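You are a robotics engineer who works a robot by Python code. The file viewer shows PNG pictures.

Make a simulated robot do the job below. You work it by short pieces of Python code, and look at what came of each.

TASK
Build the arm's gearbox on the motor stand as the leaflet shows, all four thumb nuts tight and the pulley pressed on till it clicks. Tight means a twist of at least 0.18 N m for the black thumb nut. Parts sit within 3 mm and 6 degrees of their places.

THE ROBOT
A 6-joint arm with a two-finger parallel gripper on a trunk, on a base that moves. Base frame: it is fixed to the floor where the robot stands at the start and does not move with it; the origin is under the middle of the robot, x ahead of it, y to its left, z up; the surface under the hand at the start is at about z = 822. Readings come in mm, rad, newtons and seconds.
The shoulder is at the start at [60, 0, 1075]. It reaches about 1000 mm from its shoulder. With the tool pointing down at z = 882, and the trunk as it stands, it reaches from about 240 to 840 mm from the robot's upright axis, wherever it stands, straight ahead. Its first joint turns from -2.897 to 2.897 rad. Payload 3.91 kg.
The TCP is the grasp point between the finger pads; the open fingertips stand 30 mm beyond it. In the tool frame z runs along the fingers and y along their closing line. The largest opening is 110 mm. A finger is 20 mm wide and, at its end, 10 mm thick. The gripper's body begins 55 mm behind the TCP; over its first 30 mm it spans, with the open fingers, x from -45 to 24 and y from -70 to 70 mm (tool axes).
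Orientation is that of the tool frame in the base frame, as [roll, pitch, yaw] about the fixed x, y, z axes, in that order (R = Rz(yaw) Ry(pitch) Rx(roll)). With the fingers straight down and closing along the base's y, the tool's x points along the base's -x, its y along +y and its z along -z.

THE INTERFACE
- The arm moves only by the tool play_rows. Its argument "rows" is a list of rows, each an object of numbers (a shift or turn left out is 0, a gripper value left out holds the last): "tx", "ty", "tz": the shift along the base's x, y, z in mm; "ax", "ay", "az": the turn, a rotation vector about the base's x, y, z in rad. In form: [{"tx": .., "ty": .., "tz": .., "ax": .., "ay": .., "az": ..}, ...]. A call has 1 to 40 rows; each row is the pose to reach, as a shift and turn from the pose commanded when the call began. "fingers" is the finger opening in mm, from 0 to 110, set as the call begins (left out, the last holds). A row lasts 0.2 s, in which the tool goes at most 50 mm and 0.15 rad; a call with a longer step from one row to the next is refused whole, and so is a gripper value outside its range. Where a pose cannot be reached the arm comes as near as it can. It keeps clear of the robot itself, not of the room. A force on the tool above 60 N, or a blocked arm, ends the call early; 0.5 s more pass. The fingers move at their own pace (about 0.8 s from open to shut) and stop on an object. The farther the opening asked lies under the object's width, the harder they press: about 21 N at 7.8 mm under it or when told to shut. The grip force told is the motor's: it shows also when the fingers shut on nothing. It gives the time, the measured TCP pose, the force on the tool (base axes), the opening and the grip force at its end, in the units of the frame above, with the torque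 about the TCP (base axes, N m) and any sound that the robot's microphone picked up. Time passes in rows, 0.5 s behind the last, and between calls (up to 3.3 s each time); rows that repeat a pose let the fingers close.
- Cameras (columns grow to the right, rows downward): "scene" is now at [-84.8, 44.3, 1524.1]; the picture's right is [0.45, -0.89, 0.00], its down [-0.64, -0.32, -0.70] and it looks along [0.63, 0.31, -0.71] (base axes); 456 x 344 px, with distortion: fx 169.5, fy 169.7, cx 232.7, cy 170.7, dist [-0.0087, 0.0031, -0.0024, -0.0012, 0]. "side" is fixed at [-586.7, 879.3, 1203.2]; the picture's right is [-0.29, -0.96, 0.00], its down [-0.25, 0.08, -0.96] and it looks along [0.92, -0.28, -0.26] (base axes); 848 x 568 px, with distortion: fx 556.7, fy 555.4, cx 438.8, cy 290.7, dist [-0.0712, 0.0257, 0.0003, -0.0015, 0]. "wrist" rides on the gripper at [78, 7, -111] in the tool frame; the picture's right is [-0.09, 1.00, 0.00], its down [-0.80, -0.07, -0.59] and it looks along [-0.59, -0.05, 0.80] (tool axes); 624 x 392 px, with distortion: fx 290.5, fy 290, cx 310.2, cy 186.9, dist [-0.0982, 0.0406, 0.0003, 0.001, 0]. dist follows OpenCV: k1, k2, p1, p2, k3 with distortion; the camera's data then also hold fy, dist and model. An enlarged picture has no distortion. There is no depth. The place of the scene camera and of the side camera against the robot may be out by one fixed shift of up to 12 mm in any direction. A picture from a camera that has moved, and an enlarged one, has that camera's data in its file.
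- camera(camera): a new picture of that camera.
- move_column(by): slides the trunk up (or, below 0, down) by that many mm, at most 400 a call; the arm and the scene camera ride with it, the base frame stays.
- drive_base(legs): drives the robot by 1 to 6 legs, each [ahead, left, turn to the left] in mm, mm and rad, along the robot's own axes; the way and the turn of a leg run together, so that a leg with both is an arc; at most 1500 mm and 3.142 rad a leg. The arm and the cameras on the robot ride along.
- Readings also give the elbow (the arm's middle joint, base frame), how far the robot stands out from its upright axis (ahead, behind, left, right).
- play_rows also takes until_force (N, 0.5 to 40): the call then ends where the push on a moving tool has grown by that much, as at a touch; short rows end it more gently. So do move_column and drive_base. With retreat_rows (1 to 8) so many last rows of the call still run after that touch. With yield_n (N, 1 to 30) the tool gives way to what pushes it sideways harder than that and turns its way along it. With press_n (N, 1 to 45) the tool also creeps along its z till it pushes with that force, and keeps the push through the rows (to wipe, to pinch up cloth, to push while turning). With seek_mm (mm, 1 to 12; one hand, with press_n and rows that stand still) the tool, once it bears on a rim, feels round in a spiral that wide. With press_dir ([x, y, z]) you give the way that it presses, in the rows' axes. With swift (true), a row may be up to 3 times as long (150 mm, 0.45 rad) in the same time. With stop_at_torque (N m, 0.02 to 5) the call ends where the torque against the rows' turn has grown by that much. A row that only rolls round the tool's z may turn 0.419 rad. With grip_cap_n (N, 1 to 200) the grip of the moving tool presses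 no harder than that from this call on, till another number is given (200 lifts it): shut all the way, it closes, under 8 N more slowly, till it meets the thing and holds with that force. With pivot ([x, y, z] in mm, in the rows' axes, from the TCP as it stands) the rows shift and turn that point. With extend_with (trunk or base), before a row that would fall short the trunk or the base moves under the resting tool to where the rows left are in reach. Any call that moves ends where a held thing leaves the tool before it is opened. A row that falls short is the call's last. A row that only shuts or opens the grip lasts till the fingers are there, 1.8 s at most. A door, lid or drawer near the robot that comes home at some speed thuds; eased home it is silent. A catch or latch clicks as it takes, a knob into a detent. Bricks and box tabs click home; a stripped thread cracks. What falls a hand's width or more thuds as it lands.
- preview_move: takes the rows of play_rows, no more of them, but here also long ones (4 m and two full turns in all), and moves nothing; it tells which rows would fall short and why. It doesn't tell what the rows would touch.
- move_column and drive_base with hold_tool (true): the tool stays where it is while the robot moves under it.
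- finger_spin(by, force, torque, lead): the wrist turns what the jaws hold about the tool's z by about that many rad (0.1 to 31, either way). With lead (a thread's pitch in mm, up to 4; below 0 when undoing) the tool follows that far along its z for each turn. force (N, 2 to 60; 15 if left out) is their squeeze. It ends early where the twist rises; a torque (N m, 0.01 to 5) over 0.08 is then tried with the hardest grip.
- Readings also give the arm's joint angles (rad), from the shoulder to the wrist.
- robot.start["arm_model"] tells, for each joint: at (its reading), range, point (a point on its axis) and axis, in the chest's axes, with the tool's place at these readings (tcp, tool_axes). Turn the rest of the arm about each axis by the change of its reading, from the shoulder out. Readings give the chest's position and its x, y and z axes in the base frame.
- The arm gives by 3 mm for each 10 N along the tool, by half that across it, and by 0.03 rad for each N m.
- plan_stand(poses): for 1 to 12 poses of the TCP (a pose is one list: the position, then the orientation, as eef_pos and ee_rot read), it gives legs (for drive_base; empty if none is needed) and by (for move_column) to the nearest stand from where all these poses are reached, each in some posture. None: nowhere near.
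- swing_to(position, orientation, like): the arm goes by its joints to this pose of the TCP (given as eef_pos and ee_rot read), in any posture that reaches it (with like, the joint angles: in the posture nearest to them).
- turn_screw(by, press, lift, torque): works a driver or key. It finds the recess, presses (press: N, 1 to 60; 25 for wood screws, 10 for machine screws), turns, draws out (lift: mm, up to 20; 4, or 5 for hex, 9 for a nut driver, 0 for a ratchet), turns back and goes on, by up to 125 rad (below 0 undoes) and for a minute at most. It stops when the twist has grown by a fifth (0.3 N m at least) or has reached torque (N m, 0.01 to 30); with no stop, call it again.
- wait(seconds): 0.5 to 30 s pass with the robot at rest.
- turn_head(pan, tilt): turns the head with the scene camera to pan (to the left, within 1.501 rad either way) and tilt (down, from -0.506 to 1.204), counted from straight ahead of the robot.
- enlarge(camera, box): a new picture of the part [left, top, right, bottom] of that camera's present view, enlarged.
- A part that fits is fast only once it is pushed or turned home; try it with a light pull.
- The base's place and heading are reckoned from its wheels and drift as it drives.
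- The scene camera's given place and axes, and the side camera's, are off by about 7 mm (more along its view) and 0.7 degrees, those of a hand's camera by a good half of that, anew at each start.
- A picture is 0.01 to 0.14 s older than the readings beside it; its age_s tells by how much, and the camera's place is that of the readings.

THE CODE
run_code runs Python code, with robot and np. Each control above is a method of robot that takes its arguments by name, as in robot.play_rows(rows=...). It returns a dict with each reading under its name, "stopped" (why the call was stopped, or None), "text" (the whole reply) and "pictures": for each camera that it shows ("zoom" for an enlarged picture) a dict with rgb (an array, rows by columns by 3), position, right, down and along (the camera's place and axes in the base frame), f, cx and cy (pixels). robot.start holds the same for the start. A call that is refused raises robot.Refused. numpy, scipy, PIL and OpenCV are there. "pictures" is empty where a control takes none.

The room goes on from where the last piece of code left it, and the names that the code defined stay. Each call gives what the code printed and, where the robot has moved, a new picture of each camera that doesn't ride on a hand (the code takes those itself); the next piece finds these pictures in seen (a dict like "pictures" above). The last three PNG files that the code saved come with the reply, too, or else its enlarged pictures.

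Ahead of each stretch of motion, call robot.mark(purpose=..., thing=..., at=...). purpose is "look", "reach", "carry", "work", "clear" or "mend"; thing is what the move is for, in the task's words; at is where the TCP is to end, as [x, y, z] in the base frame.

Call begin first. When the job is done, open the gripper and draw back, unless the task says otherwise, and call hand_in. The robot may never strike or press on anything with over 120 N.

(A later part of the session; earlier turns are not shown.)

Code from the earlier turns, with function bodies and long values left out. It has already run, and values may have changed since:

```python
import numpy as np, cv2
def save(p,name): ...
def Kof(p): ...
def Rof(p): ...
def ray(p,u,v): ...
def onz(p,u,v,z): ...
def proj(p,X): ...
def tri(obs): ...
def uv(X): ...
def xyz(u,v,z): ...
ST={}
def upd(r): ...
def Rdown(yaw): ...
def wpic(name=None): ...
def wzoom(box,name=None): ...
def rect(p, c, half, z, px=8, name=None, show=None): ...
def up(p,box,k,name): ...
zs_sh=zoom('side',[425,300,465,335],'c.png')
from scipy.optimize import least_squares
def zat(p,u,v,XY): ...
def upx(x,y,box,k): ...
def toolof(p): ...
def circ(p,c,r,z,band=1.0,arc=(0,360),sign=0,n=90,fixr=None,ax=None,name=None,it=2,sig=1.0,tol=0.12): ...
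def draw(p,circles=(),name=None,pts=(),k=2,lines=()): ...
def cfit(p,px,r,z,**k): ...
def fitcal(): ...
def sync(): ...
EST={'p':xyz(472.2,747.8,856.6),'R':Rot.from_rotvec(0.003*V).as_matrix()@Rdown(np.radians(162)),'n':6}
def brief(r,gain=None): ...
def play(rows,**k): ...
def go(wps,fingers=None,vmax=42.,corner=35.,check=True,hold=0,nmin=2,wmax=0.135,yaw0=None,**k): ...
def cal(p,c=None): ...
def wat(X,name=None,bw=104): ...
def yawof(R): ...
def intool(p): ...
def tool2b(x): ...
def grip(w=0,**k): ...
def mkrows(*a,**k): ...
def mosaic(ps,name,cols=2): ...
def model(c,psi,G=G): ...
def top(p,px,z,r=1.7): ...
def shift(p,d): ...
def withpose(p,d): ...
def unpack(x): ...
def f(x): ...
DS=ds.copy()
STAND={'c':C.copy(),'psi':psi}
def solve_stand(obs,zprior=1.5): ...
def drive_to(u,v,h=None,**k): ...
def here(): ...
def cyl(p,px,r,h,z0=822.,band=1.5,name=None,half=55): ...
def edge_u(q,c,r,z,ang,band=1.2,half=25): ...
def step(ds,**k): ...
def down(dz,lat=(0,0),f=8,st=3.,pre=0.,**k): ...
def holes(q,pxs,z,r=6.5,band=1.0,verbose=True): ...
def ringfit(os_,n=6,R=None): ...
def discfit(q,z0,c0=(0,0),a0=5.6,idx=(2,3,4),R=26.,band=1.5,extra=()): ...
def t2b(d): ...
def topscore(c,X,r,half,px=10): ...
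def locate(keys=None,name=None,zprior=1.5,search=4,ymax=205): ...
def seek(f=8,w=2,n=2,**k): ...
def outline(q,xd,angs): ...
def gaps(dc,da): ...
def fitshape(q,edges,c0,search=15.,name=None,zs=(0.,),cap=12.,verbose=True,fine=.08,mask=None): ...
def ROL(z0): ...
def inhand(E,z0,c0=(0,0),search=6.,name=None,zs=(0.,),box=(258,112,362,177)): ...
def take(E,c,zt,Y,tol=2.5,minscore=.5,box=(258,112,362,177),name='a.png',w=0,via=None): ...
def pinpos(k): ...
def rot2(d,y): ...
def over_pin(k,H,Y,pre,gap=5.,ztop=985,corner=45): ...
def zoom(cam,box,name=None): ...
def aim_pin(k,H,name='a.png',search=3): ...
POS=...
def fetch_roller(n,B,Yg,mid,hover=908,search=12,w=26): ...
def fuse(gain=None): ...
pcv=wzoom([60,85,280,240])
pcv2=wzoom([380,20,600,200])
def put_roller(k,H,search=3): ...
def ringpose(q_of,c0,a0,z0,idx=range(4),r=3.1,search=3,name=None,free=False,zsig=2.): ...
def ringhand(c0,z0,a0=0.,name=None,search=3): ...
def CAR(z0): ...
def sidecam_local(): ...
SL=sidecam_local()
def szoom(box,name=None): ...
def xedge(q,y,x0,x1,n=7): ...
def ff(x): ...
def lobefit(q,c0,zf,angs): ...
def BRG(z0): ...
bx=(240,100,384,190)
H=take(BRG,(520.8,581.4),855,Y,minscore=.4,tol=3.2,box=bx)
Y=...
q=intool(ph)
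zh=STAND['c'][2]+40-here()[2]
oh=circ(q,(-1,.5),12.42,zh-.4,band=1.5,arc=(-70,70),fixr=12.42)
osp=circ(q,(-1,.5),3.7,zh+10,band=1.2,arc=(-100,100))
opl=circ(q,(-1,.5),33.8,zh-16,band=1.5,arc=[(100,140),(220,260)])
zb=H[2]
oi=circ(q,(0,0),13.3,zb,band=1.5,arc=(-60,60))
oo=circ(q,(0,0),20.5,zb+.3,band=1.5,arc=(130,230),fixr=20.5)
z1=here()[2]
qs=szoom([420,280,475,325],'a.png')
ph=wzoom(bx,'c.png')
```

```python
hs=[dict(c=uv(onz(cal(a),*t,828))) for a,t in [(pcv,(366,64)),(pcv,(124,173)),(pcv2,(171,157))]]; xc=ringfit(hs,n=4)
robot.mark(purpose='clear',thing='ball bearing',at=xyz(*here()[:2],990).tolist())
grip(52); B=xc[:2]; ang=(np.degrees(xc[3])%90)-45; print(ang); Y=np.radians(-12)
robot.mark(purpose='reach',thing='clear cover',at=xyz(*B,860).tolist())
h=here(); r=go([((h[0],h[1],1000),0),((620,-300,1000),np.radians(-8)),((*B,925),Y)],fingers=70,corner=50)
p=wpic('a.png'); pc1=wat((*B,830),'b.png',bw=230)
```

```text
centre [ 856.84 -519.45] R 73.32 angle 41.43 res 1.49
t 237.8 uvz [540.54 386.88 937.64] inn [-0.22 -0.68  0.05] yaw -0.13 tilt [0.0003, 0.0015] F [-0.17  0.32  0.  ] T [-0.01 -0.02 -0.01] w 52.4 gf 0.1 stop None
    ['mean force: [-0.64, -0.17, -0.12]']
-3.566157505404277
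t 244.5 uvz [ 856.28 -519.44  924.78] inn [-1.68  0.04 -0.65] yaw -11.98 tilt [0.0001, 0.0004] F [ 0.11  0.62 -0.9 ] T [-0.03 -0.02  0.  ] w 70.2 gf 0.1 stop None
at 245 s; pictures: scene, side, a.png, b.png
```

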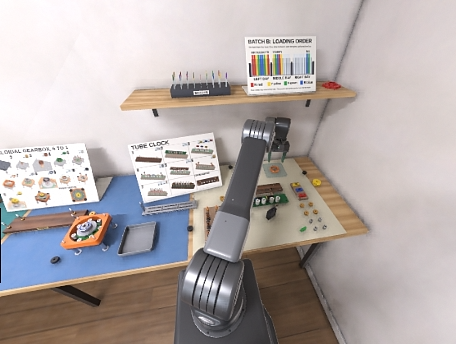

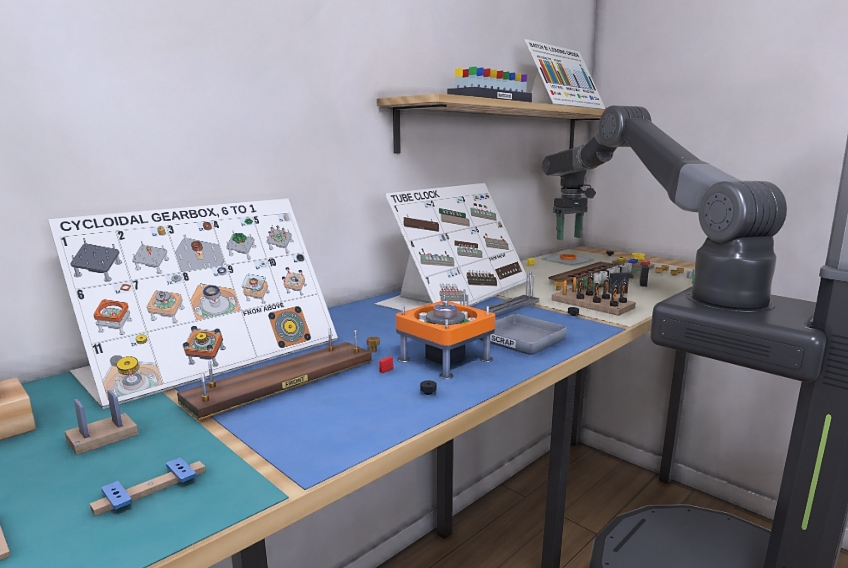

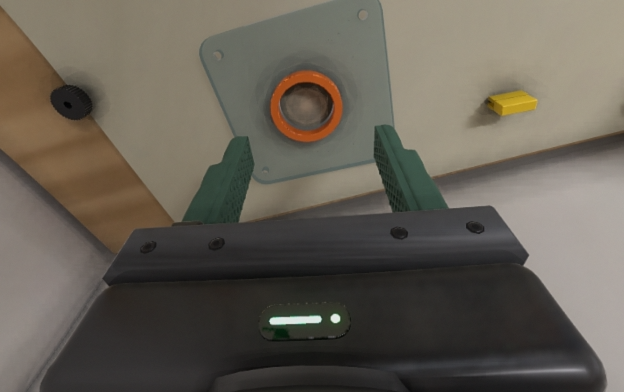

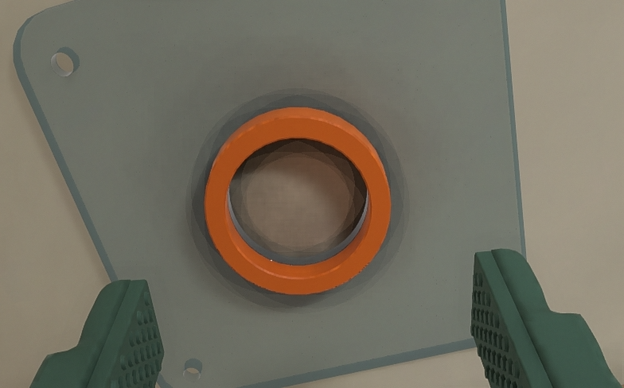

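```python
q=cal(wat((*B,833),bw=130)); c0=uv(onz(cal(pc1),298,205,837))
o1=circ(q,c0,26.7,836.5,band=1.5,arc=(-100,100)); o2=circ(q,o1['c'],21,837,band=1.,arc=(110,240)); print(o1['c'],o1['r'],o2['c'],o2['r'])
print('collar foot near',edge_u(q,o1['c'],o1['r'],828,168,band=2),'inner far at 828',edge_u(q,o1['c'],21,828,-12,band=1.2))
draw(q,[(o1['c'],o1['r']),(o2['c'],o2['r']),((*o1['c'][:2],828),o1['r'])],'a.png')
xc=ringpose(lambda X:cal(wat(X)),o1['c'][:2],np.radians(-3),828,idx=(1,2,3),name='b.png',search=4)
zk=shift(zoom('side',[540,240,596,276],'c.png'),DS)
```

```text
[ 856.3  -523.76  836.5 ] 26.89957654820671 [ 856.26 -523.68  837.  ] 20.84561876603974
collar foot near 26.607909881540042 inner far at 828 21.2
  hole 1 [ 807.4  -469.35] 0.37
  hole 2 [ 801.15 -570.71] 0.35
  hole 3 [ 902.01 -576.16] 0.36
square [ 856.87 -523.7   822.1 ] -3.43 2.95
at 245 s; pictures: a.png, b.png, c.png
```

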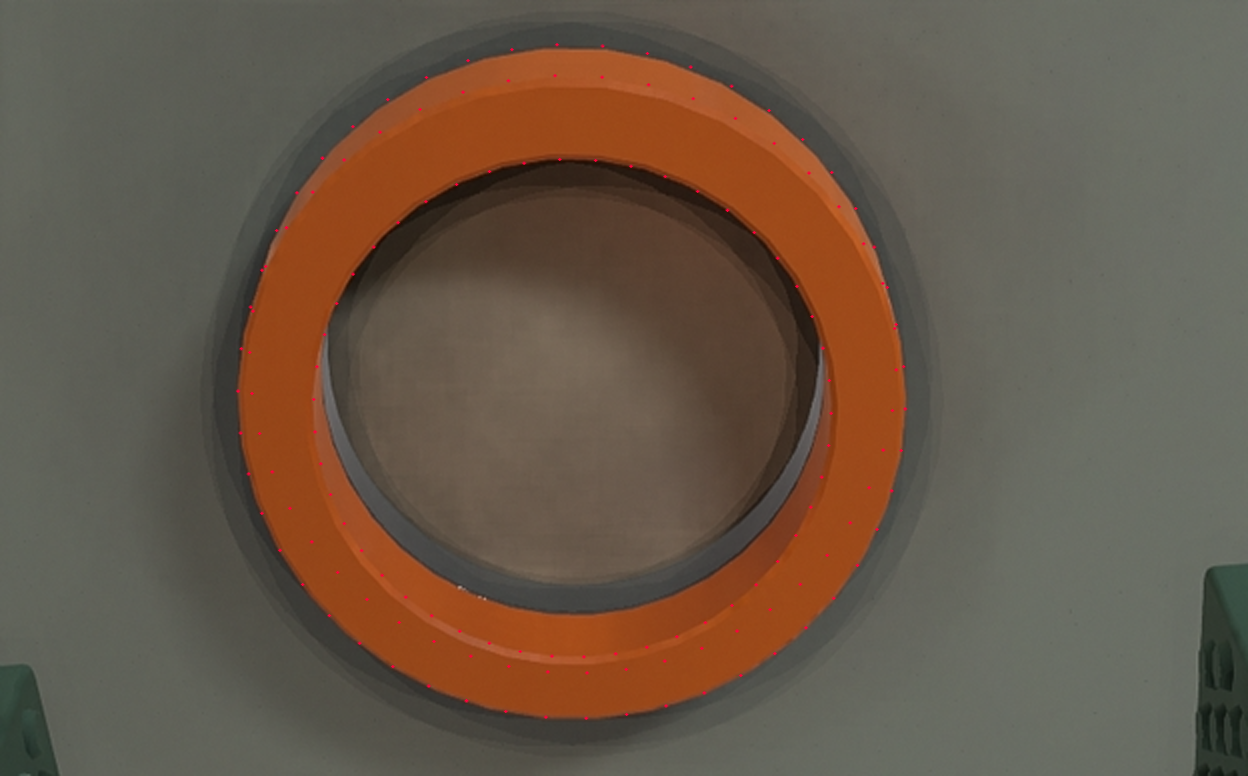

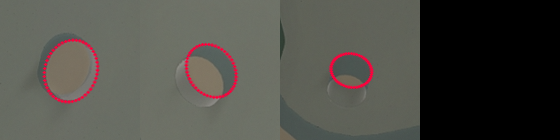

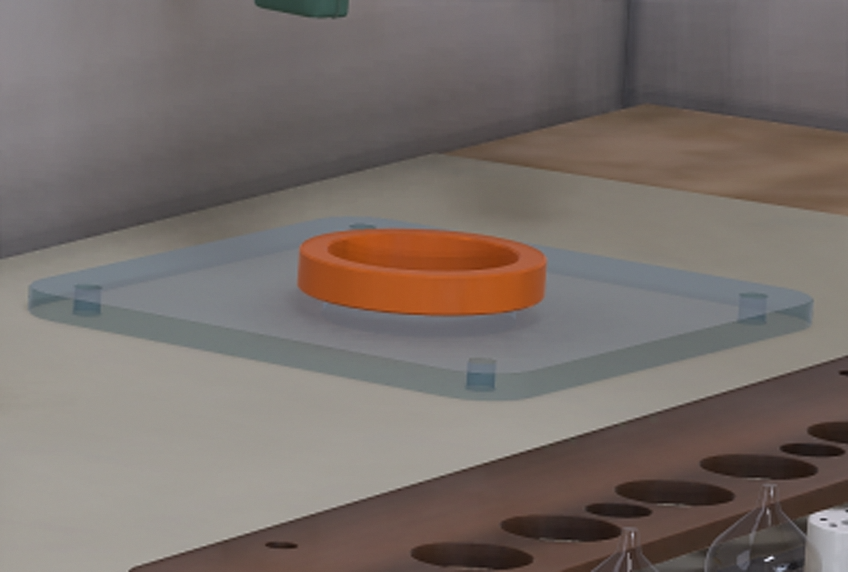

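```python
def COV(z0): return [(26.85,z0+13.5,'far',60),(21,z0+13.6,'near',70),(26.85,z0+6,'near',55),(21,z0+6,'far',50)]
bx=(225,90,405,203)
H=take(COV,(856.6,-523.7),859.5,Y,minscore=.4,tol=3.2,box=bx,via=890); print(H)
def HOLE(z0): return [(3.15,z0,'all'),(3.15,z0+6,'all')]
def coverpose(c0,a0,z0,idx=(1,2),name=None,search=3,zsig=1.):
    obs=[];ims=[]
    for i in idx:
        a=a0+np.radians(45+90*i); X=np.array([c0[0]+73.54*np.cos(a),c0[1]+73.54*np.sin(a),z0+3]); q=intool(wat(here()+[*t2b(X[:2]),X[2]]))
        c,s_,im=fitshape(q,HOLE(z0),X,search=search,verbose=False,fine=.05,cap=3.)
        print('  hole',i,c[:2],round(float(s_),2)); px=proj(q,xyz(c[0],c[1],z0+3))[0]; x,y=int(np.clip(px[0],0,623)),int(np.clip(px[1],0,387)); ims.append(np.pad(im,((90,90),(90,90),(0,0)))[y:y+180,x:x+180]); obs.append((i,q,px))
    if name: mosaic(ims,name,cols=4)
    def ff(x): return np.r_[np.concatenate([proj(q,xyz(x[0]+73.54*np.cos(x[3]+np.radians(45+90*i)),x[1]+73.54*np.sin(x[3]+np.radians(45+90*i)),x[2]+3))[0]-px for i,q,px in obs]),(x[2]-z0)/zsig]
    s=least_squares(ff,[*c0,z0,a0],x_scale=[1,1,1,.02]); print('cover',s.x[:3],round(np.degrees(s.x[3]),2),np.abs(s.fun).max().round(2)); return s.x
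if H is not None: xc=coverpose(H[:2],np.radians(8.6),H[2],name='b.png')
```

```text
t 246.0 uvz [ 856.85 -523.74  859.59] inn [ 0.99 -0.16  0.34] yaw -11.98 tilt [0.0001, 0.0003] F [-0.04  0.14  0.4 ] T [ 0.03 -0.01 -0.01] w 70.2 gf 0.0 stop None
shape [-2.   -0.72  0.  ] score 0.62
t 247.2 uvz [ 857.14 -523.78  859.6 ] inn [ 1.46 -0.21  0.09] yaw -11.93 tilt [-0.0006, 0.0007] F [ 0.15 -0.99 -0.6 ] T [ 0.07 -0.    0.01] w 52.8 gf 21.1 stop None
    ['mean force: [-0.35, 0.25, 0.39]']
shape [-2.2  -0.04  0.  ] score 0.63
[ -2.2   -0.04 -37.59]
  hole 1 [-61.99  42.95] 0.66
  hole 2 [-45.44 -59.33] 0.62
cover [ -2.28   0.06 -38.14] 9.19 0.55
at 247 s; pictures: scene, side, a.png, b.png
```

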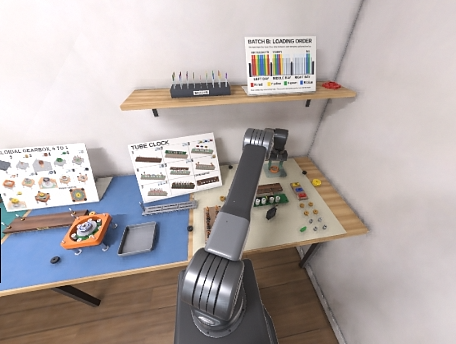

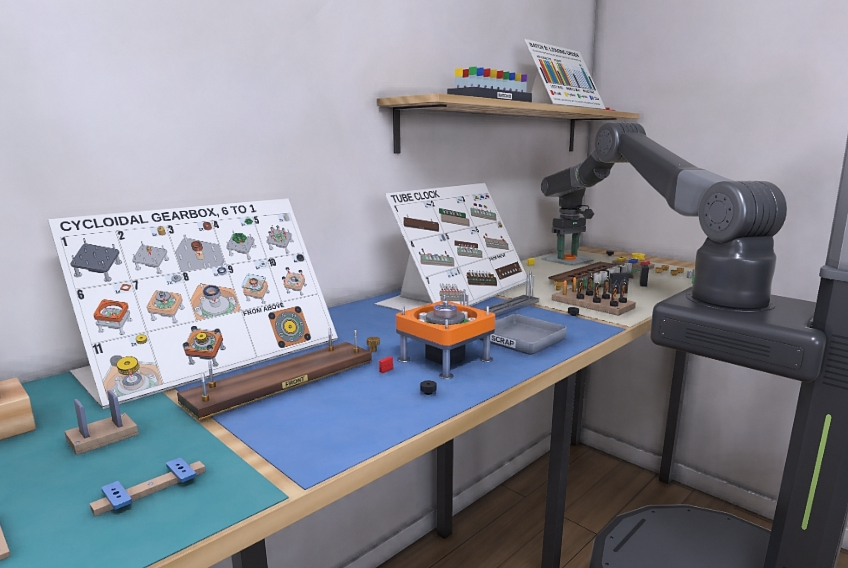

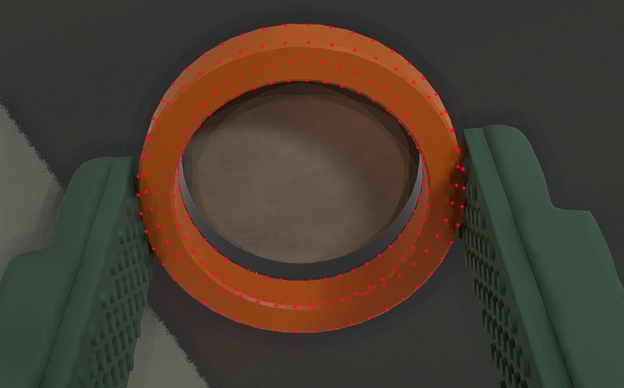

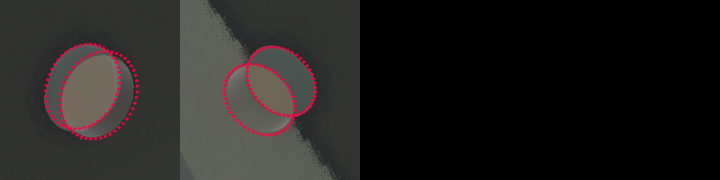

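```python
Y2=STAND['psi']-xc[3]; T=STAND['c'][:2]-rot2(xc[:2],Y2)
robot.mark(purpose='carry',thing='clear cover',at=xyz(*T,943).tolist())
h=here(); r=go([((h[0]-12,h[1]+8,960),Y),((610,-320,1005),np.radians(-11)),((*T,1008),Y2),((*T,STAND['c'][2]+44-xc[2]),Y2)],corner=55)
p=wpic('a.png'); locate(name='b.png',search=4,keys=['sFR','sFL','p0','p1','p2','p3','p6']); xc=coverpose(xc[:2],xc[3],xc[2],name='d.png',search=1.5)
qs=szoom([385,275,510,355],'c.png')
```

```text
t 254.2 uvz [538.93 388.46 963.34] inn [-0.94  1.38 -0.53] yaw -8.7 tilt [0.0002, -0.0003] F [-0.46 -0.43 -0.8 ] T [ 0.   -0.01  0.04] w 52.8 gf 20.7 stop None
stand [539.23 386.33 882.09] psi 0.66 {'sFL': 1.3, 'p0': 0.2, 'p1': 0.7, 'p2': 0.6}
  hole 1 [-61.72  43.04] 0.65
  hole 2 [-45.16 -59.53] 0.59
cover [ -2.07   0.03 -38.29] 9.17 0.15
at 254 s; pictures: scene, side, b.png, d.png, c.png
```

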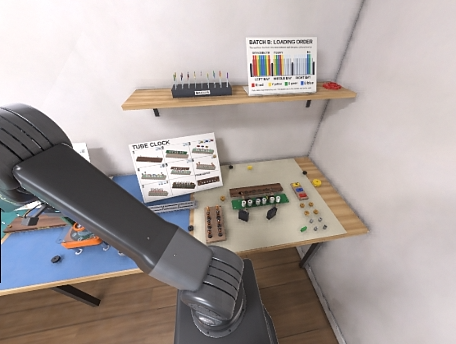

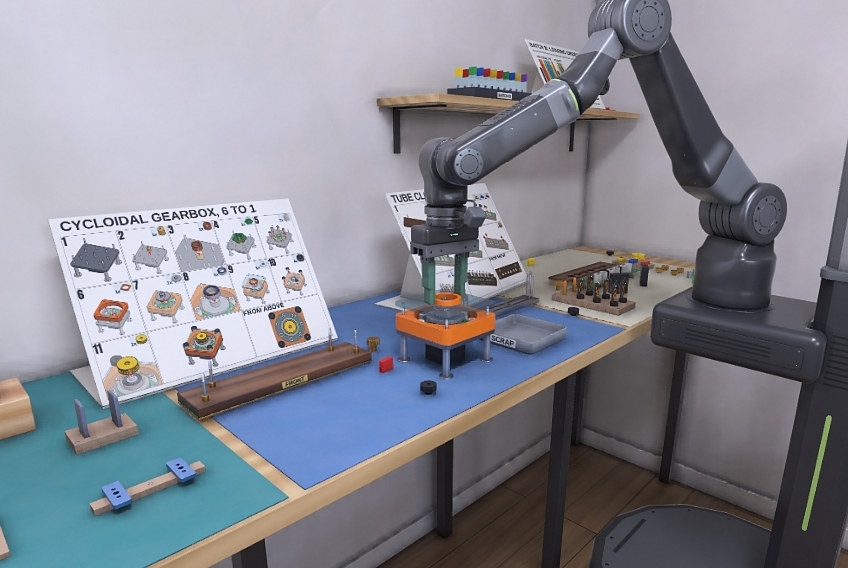

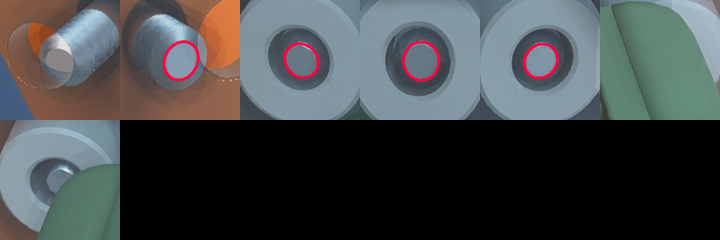

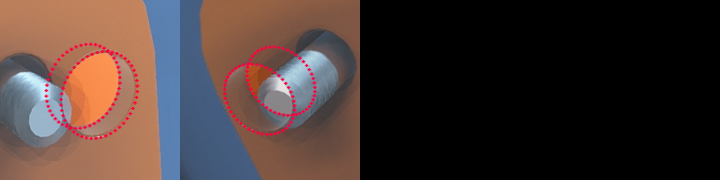

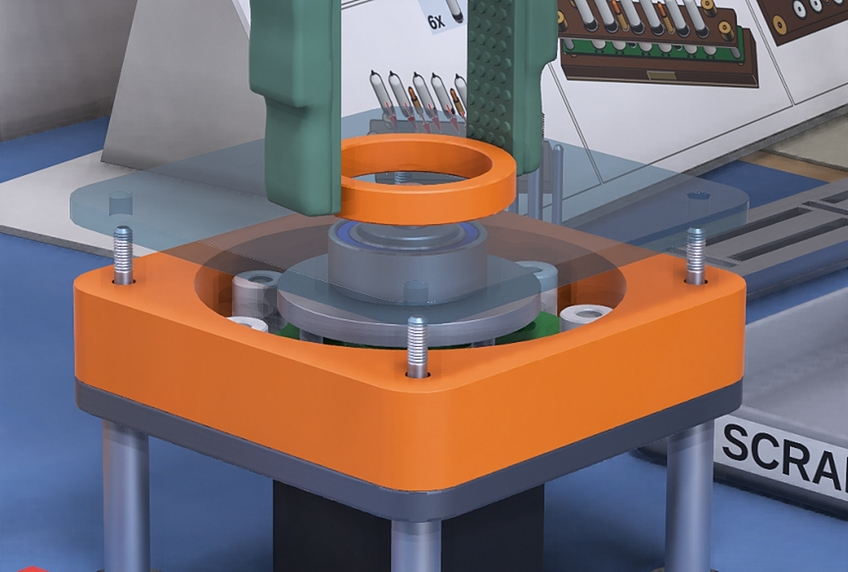

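```python
Y2=STAND['psi']-xc[3]; T=STAND['c'][:2]-rot2(xc[:2],Y2); h=here()
r=go([((*T,h[2]-1.8),Y2)],nmin=3)
locate(name='b.png',search=2,keys=['sFR','sFL','p0','p1','p2','p3','p6'])
print('left',STAND['c'][:2]-here()[:2]-t2b(xc[:2]),np.degrees(STAND['psi']-xc[3]-yawof(ST['R'])),'gap',here()[2]+xc[2]-STAND['c'][2]-39.2)
ph=wzoom(bx); q=intool(ph); zb=STAND['c'][2]+38.3-here()[2]
cb,s_,im=fitshape(q,[(20.5,zb-.5,'far',60),(18.4,zb,'far',70),(15.2,zb,'far',80)],xc[:2],search=2,name='a.png'); print('bearing - cover',t2b(cb[:2]-xc[:2]))
qs=szoom([385,275,510,355],'c.png')
```

```text
t 255.3 uvz [541.26 386.14 961.59] inn [-0.12  0.69  0.28] yaw -8.52 tilt [0.0003, -0.0003] F [-0.33 -0.39 -1.1 ] T [-0.03  0.04 -0.01] w 52.8 gf 20.9 stop None
stand [538.96 387.41 882.05] psi 0.4 {'sFR': 2.1, 'sFL': 1.7, 'p0': 0.4, 'p1': 0.7, 'p2': 0.4, 'p6': 0.6}
left [-0.25  0.94] -0.25489978607309227 gap 2.049084970015471
shape [-1.75  0.35  0.  ] score 0.59
bearing - cover [0.36 0.27]
at 255 s; pictures: scene, side, b.png, a.png, c.png
```

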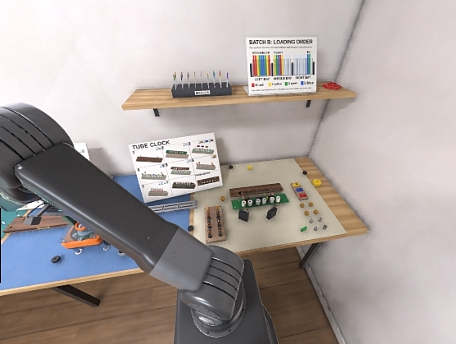

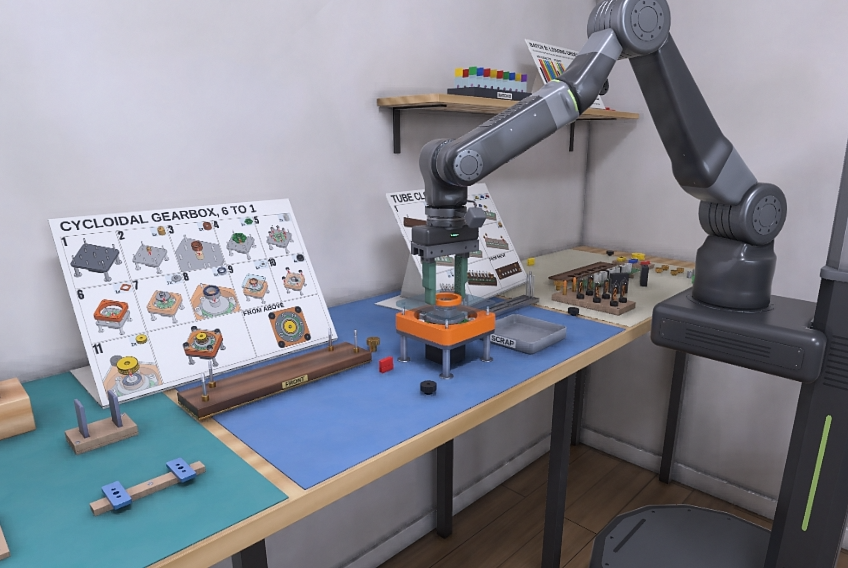

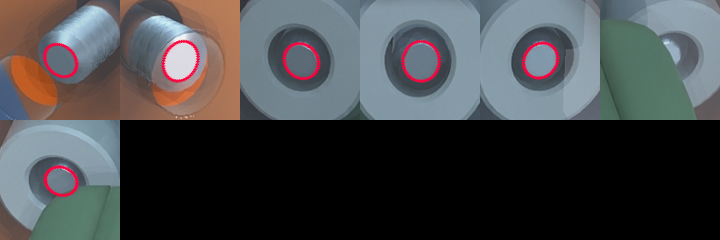

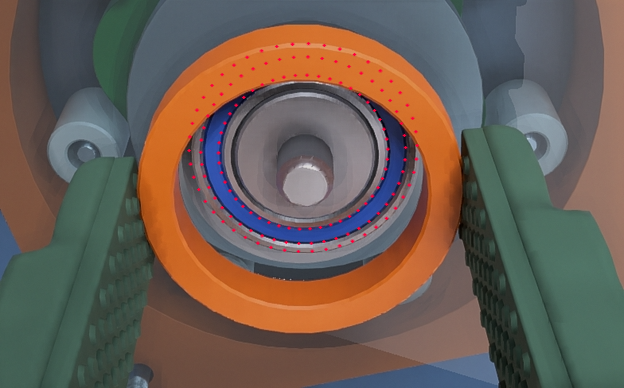

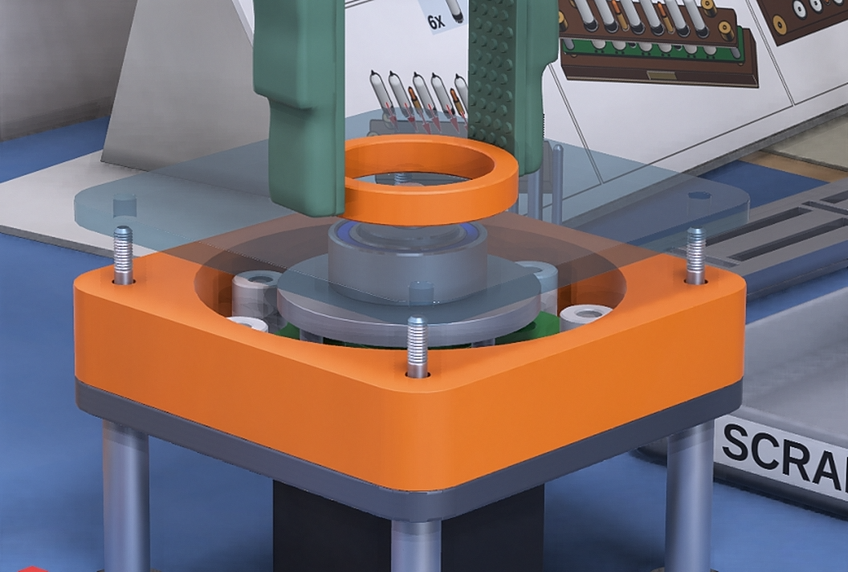

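```python
da=np.radians(-.2); lat=(0.1,0.8); z1=here()[2]
r=step([(*lat,0,da)]*2+[(*lat,-dz,da) for dz in [1.5,3,4.5,6,9,12,15,17,19]],until_force=10); print('sank',z1-here()[2])
qs=szoom([385,275,510,355],'c.png'); ph=wzoom(bx,'a.png')
```

```text
t 257.7 uvz [541.15 387.04 942.93] inn [-1.01  0.54  1.66] yaw -8.76 tilt [0.0002, -0.0002] F [-3.    1.17  5.2 ] T [-0.05  0.1  -0.22] w 52.7 gf 21.2 stop None
sank 18.668131561726113
at 258 s; pictures: scene, side, c.png, a.png
```

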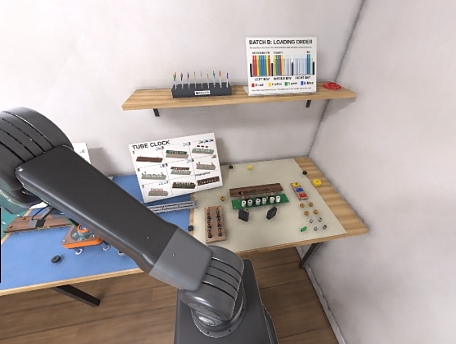

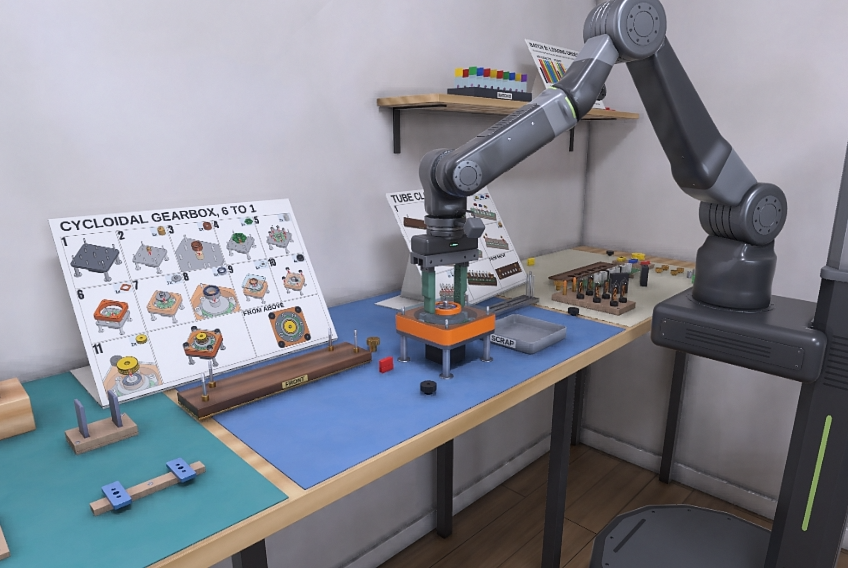

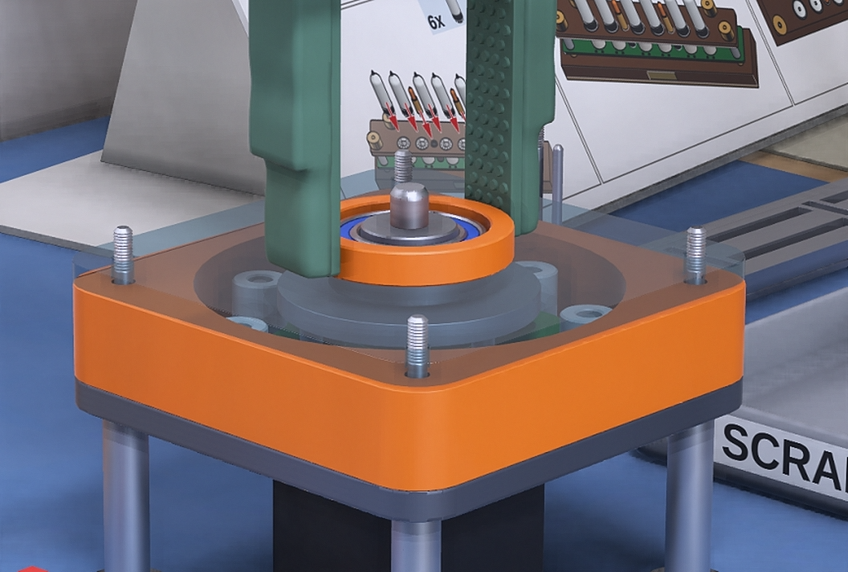

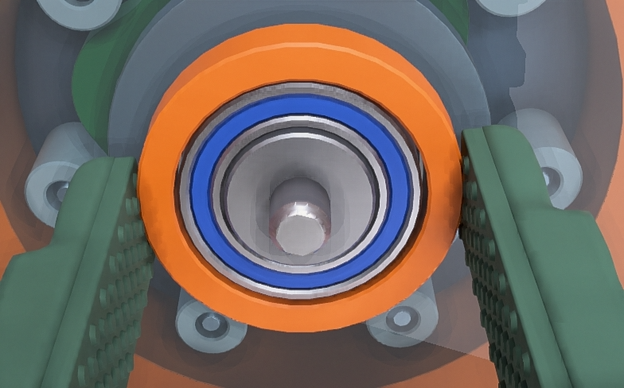

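```python
zn=shift(zoom('side',[408,372,448,402],'a.png'),DS); XY=xyz(*POS['nut1']); sc_=zn['f']/((XY-zn['position'])@zn['along']); print(sc_)
zt_=szoom([432,305,462,335],'b.png')
g=np.asarray(zs_sh['rgb']).astype(float)[325:420,436:462].mean((1,2)); g-=g.mean(); F=np.abs(np.fft.rfft(g*np.hanning(len(g)),4096)); k=200+F[200:].argmax(); per=4096/k
qq=SL(zs_sh); ppm=(proj(qq,xyz(-52,52,29))-proj(qq,xyz(-52,52,39)))[0,1]/10; print('thread pitch seen',per/ppm)
print(proj(zt_,xyz(-52,52,39.2)),proj(zt_,xyz(-52,52,30)),proj(zt_,xyz(-52,52,24)))
```

```text
9.58459316233337
thread pitch seen 0.801599332685217
[[417.55 277.79]] [[416.78 358.04]] [[416.28 410.15]]
at 258 s; pictures: a.png, b.png
```

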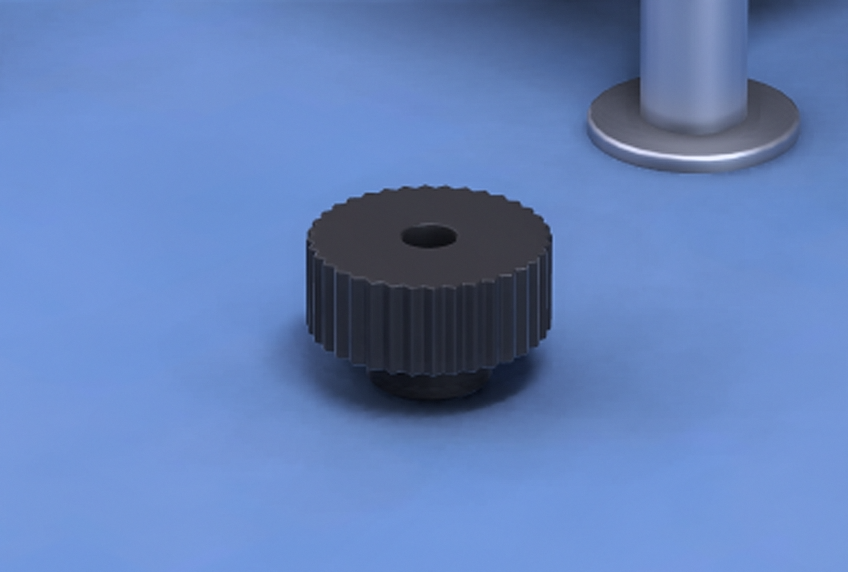

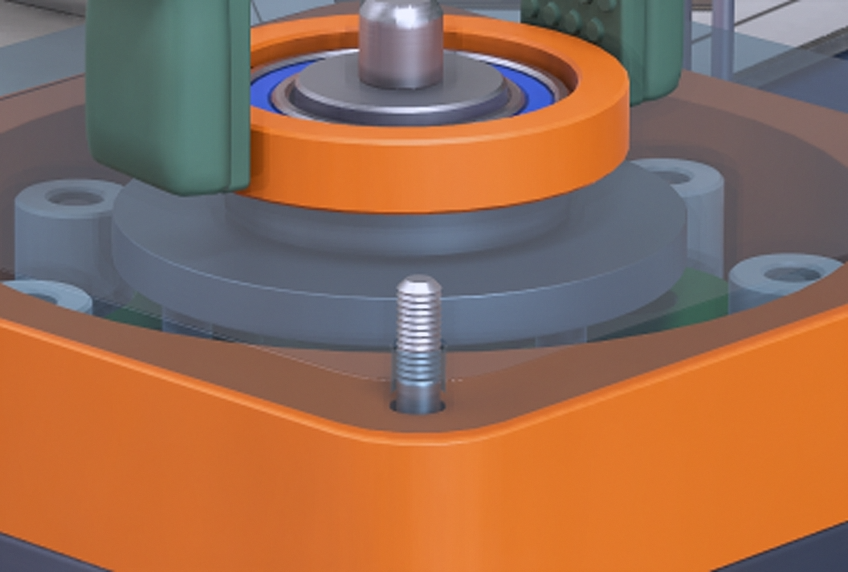

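```python
def NUT(z0): return [(12.6,z0+16,'far',100),(2.9,z0+16,'all'),(12.6,z0+6,'near',60)]
robot.mark(purpose='clear',thing='clear cover',at=xyz(*here()[:2],985).tolist())
grip(64); B=POS['nut1'][:2]; Y=np.radians(-60)
robot.mark(purpose='reach',thing='black thumb nut 1',at=xyz(*B,858).tolist())
h=here(); go([((h[0],h[1],968),yawof(ST['R']))],vmax=30)
r=go([((h[0]-8,h[1]+10,990),np.radians(-14)),((*B,985),np.radians(-55)),((*B,915),Y)],fingers=40,corner=30)
p=wpic('a.png'); c,s_,_=fitshape(cal(wat((*B,832),bw=130)),NUT(822),B,search=12,name='c.png',cap=6.)
```

```text
t 259.4 uvz [541.07 387.15 943.36] inn [-0.42  0.54  2.18] yaw -8.81 tilt [0.0, -0.0004] F [-0.53  0.06  0.3 ] T [-0.02  0.02 -0.01] w 63.7 gf 0.1 stop None
    ['mean force: [-0.39, -0.18, -0.18]']
t 260.3 uvz [541.19 387.17 967.81] inn [ 0.58  0.12 -0.95] yaw -8.82 tilt [-0.0011, -0.0003] F [0.9  0.19 0.2 ] T [ 0.04  0.01 -0.01] w 63.7 gf 0.0 stop None
t 262.7 uvz [459.93 503.78 914.58] inn [-0.59  0.9  -2.1 ] yaw -60.0 tilt [0.0009, 0.0001] F [-0.22  0.01  0.2 ] T [-0.   -0.01 -0.01] w 39.9 gf 0.0 stop None
shape [460.6  503.92   0.  ] score 0.72
at 263 s; pictures: scene, side, a.png, c.png
```

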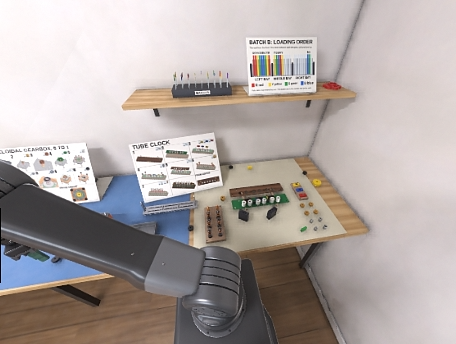

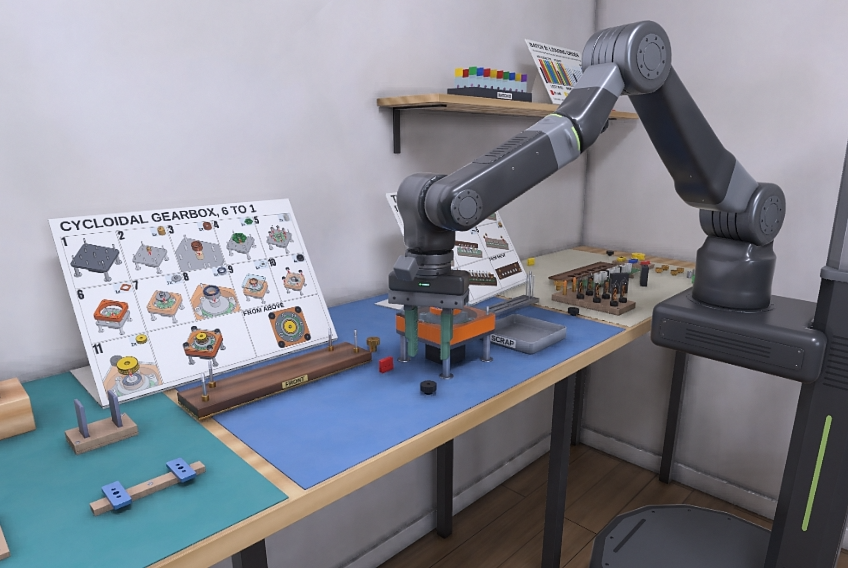

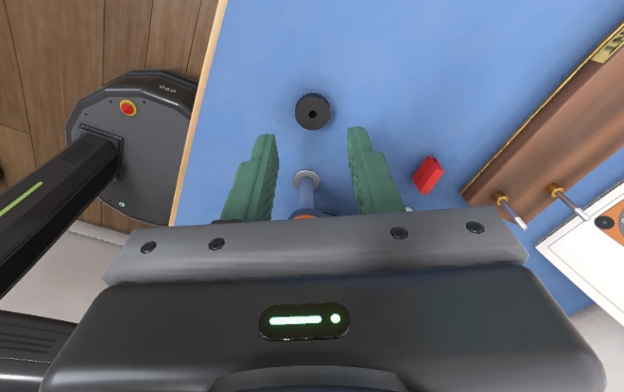

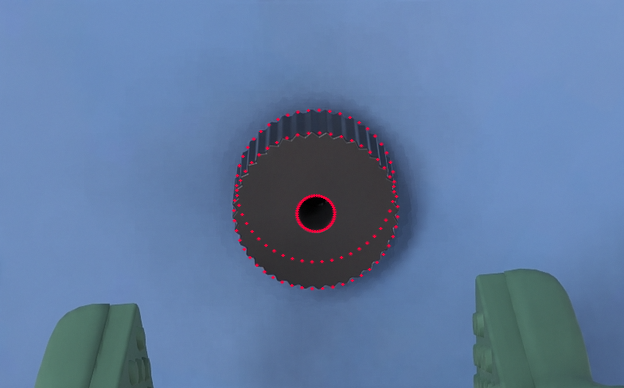

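```python
def take_nut(c,Y,zt=858,via=None,name='a.png'):
    h=here(); go([((c[0],c[1],via or (h[2]+zt)/2+3),Y),((c[0],c[1],zt),Y)],vmax=22)
    z0=822-here()[2]; q=intool(wzoom((258,112,362,177))); ci,s_,_=fitshape(q,NUT(z0),(0,0),search=6,name=name,cap=6.)
    if s_<.45 or np.hypot(*ci[:2])>4.5: print('NOT BETWEEN THE FINGERS'); return None
    if abs(ci[0])>.6 or abs(ci[1])>2.5: d=t2b(ci[:2]); step([(d[0],d[1],0)]*2)
    grip(0); return nut_in_hand(z0,name)
def nut_in_hand(z0,name=None):
    q=intool(wzoom((258,112,362,177))); ci,s_,_=fitshape(q,NUT(z0),(0,0),search=3,name=name,cap=6.); return np.r_[ci[:2],z0]
def over_stud(k,H,Y,pre,gap=4.,ztop=995,corner=35):
    P_=pinpos(k); T=P_[:2]-rot2(H[:2],Y)
    return go(pre+[((*T,ztop),Y),((*T,P_[2]+gap-H[2]),Y)],corner=corner)
H=take_nut(c,Y); print(H)
if H is not None:
    robot.mark(purpose='carry',thing='black thumb nut 1',at=xyz(*pinpos('sFL')[:2],955).tolist())
    h=here(); r=over_stud('sFL',H,np.radians(0),[((h[0],h[1],955),Y),((h[0]+4,h[1]-10,990),np.radians(-40))],ztop=990,corner=20)
    p=wpic('c.png'); locate(name='b.png',search=4); qs=szoom([432,295,462,325],'d.png')
```

```text
t 264.1 uvz [460.78 503.64 858.01] inn [ 0.87 -1.41  0.03] yaw -60.0 tilt [0.0006, 0.0] F [0.44 1.01 0.2 ] T [-0.02 -0.04  0.01] w 39.9 gf 0.0 stop None
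shape [-1.92  1.04  0.  ] score 0.56
t 264.5 uvz [460.62 505.57 857.99] inn [-0.51 -1.25 -0.1 ] yaw -60.0 tilt [0.0013, 0.0001] F [ 0.13 -0.18  0.4 ] T [-0.   -0.01 -0.02] w 39.9 gf 0.0 stop None
t 265.3 uvz [460.69 505.39 857.94] inn [ 0.37 -0.88 -0.23] yaw -60.0 tilt [0.0008, 0.0003] F [0.28 0.3  0.3 ] T [ 0.02 -0.   -0.02] w 24.3 gf 20.8 stop None
    ['mean force: [0.02, -0.21, 0.16]']
shape [ 0.92 -0.12  0.  ] score 0.58
[  0.92  -0.12 -36.01]
t 268.4 uvz [485.8  439.21 961.44] inn [0.61 0.21 0.84] yaw -0.04 tilt [0.0003, -0.0009] F [-0.23 -0.22 -0.7 ] T [-0.04  0.03 -0.01] w 24.3 gf 21.2 stop None
stand [537.44 387.5  881.54] psi 0.56 {'sFR': 0.5, 'p0': 0.3, 'p1': 0.3, 'p6': 1.0}
at 268 s; pictures: scene, side, c.png, b.png, d.png
```

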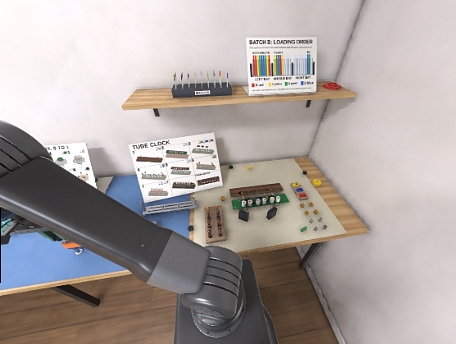

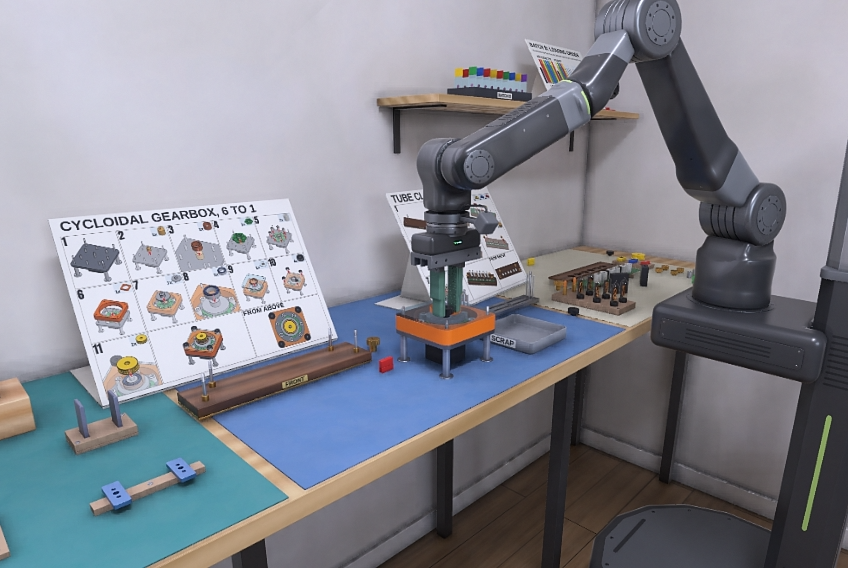

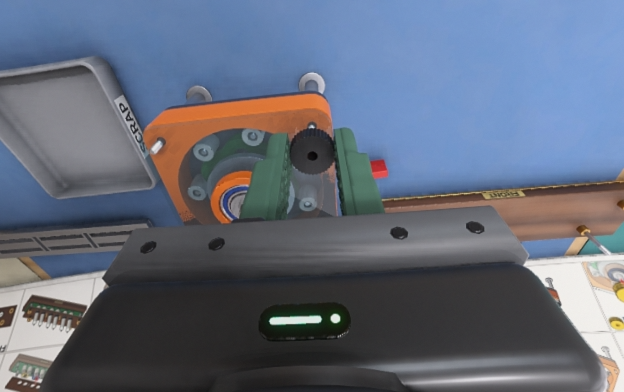

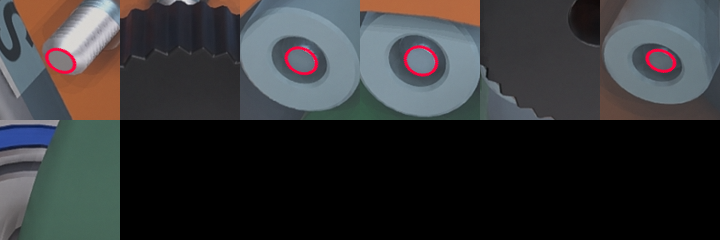

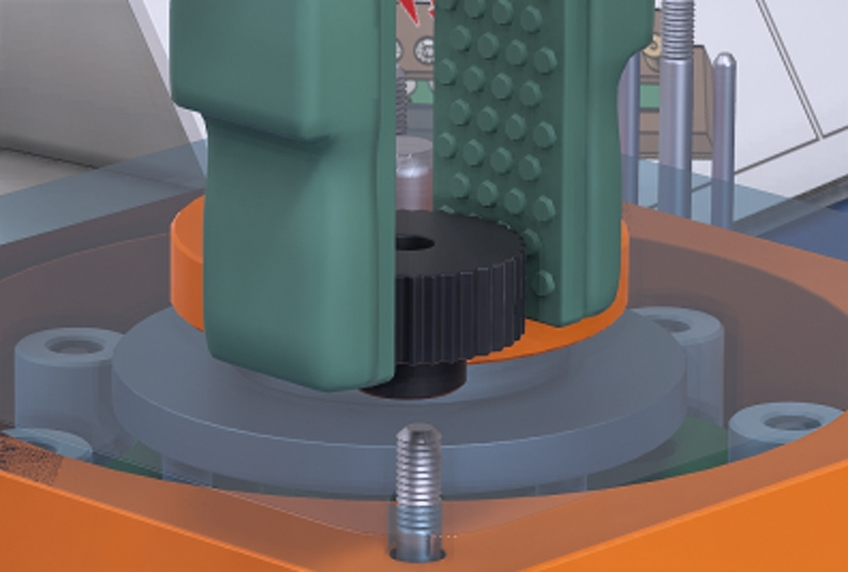

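```python
def aim_stud(k,H):
    P_=pinpos(k); d=P_[:2]-here()[:2]-t2b(H[:2]); gap=here()[2]+H[2]-P_[2]; print('offset',d,'gap',round(gap,2)); return d,gap
H=nut_in_hand(H[2]); d,gap=aim_stud('sFL',H)
r=down(gap+10,d,f=5,st=2); print('nut bottom over cover',here()[2]+H[2]-STAND['c'][2]-30)
qs=szoom([432,295,462,325],'d.png'); print(proj(qs,xyz(-52-4.5,52+4.7,30)),proj(qs,xyz(-52-4.5,52+4.7,35))); nut_in_hand(H[2],'a.png')
```

```text
shape [ 1.   -0.04  0.  ] score 0.65
offset [-1.86 -0.18] gap 4.69
t 270.9 uvz [484.43 439.48 952.38] inn [0.49 0.45 5.63] yaw -0.07 tilt [0.0008, -0.0016] F [ 0.97 -0.3   0.6 ] T [ 0.01 -0.04  0.06] w 24.3 gf 20.4 stop stopped in row 10: the force on the tool changed by as much as was asked; the commanded pose now lies on the row's line, as far along as the tool got
    ["stopped in row 10: the force on the tool changed by as much as was asked; the commanded pose now lies on the row's line, as far along as the tool got"]
nut bottom over cover 4.842232263672713
[[417.08 525.4 ]] [[417.5  481.55]]
shape [ 1.08 -0.04  0.  ] score 0.64
at 271 s; pictures: scene, side, d.png, a.png
```

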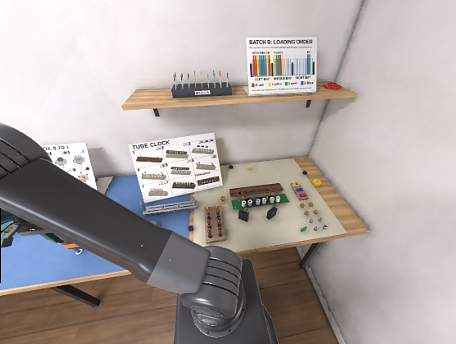

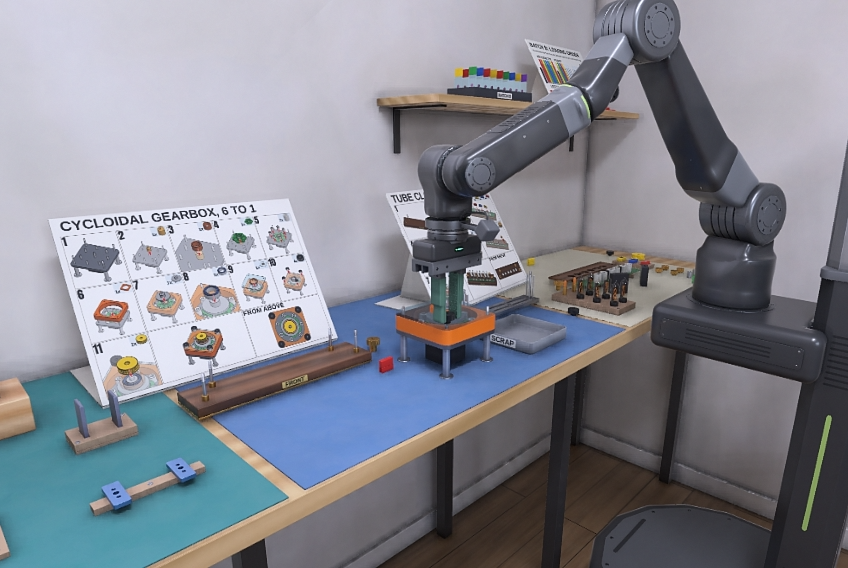

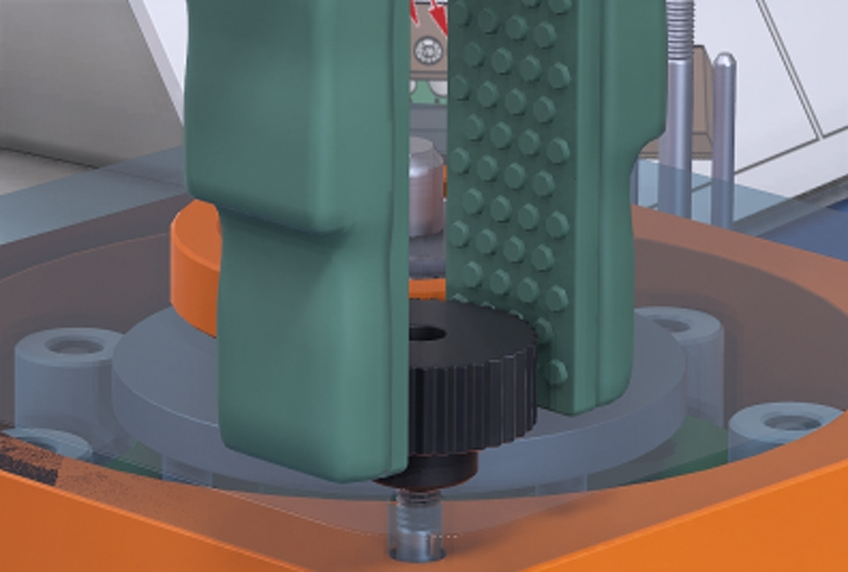

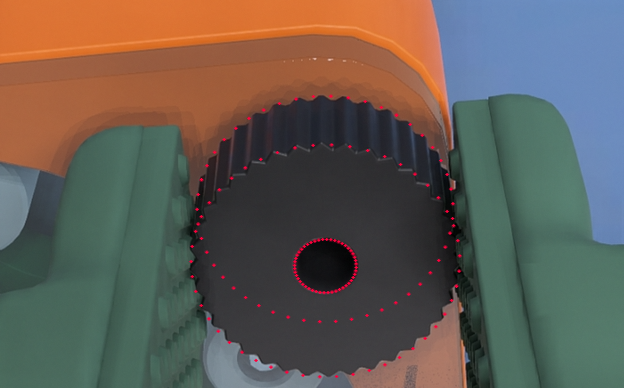

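```python
def spin(by,torque=0.24,force=15,lead=0.8):
    r=upd(robot.finger_spin(by=float(by),force=float(force),torque=float(torque),lead=float(lead)))
    EST['R']=ST['R'].copy(); brief(r,1.); print('   q',r['joint angles']); return r
robot.mark(purpose='work',thing='black thumb nut 1',at=xyz(*pinpos('sFL')[:2],948).tolist())
r=spin(3.0)
qs=szoom([432,295,462,325],'d.png'); Hn=nut_in_hand(H[2],'a.png')
```

```text
t 285.1 uvz [485.8  439.24 950.67] inn [ 1.37 -0.24 -1.71] yaw -52.01 tilt [-0.0052, -0.0054] F [-0.38  0.55  0.1 ] T [ 0.   -0.04  0.01] w 38.7 gf 0.1 stop None
    ['mean force: [-0.23, 0.04, -0.11]', 'fingers rolled: 3.002', 'strokes: 2']
   q [-1.222, 0.932, 0.0, 1.129, 0.005, 1.084, 2.138]
shape [ 0.28 -0.2   0.  ] score 0.62
at 285 s; pictures: scene, side, d.png, a.png
```

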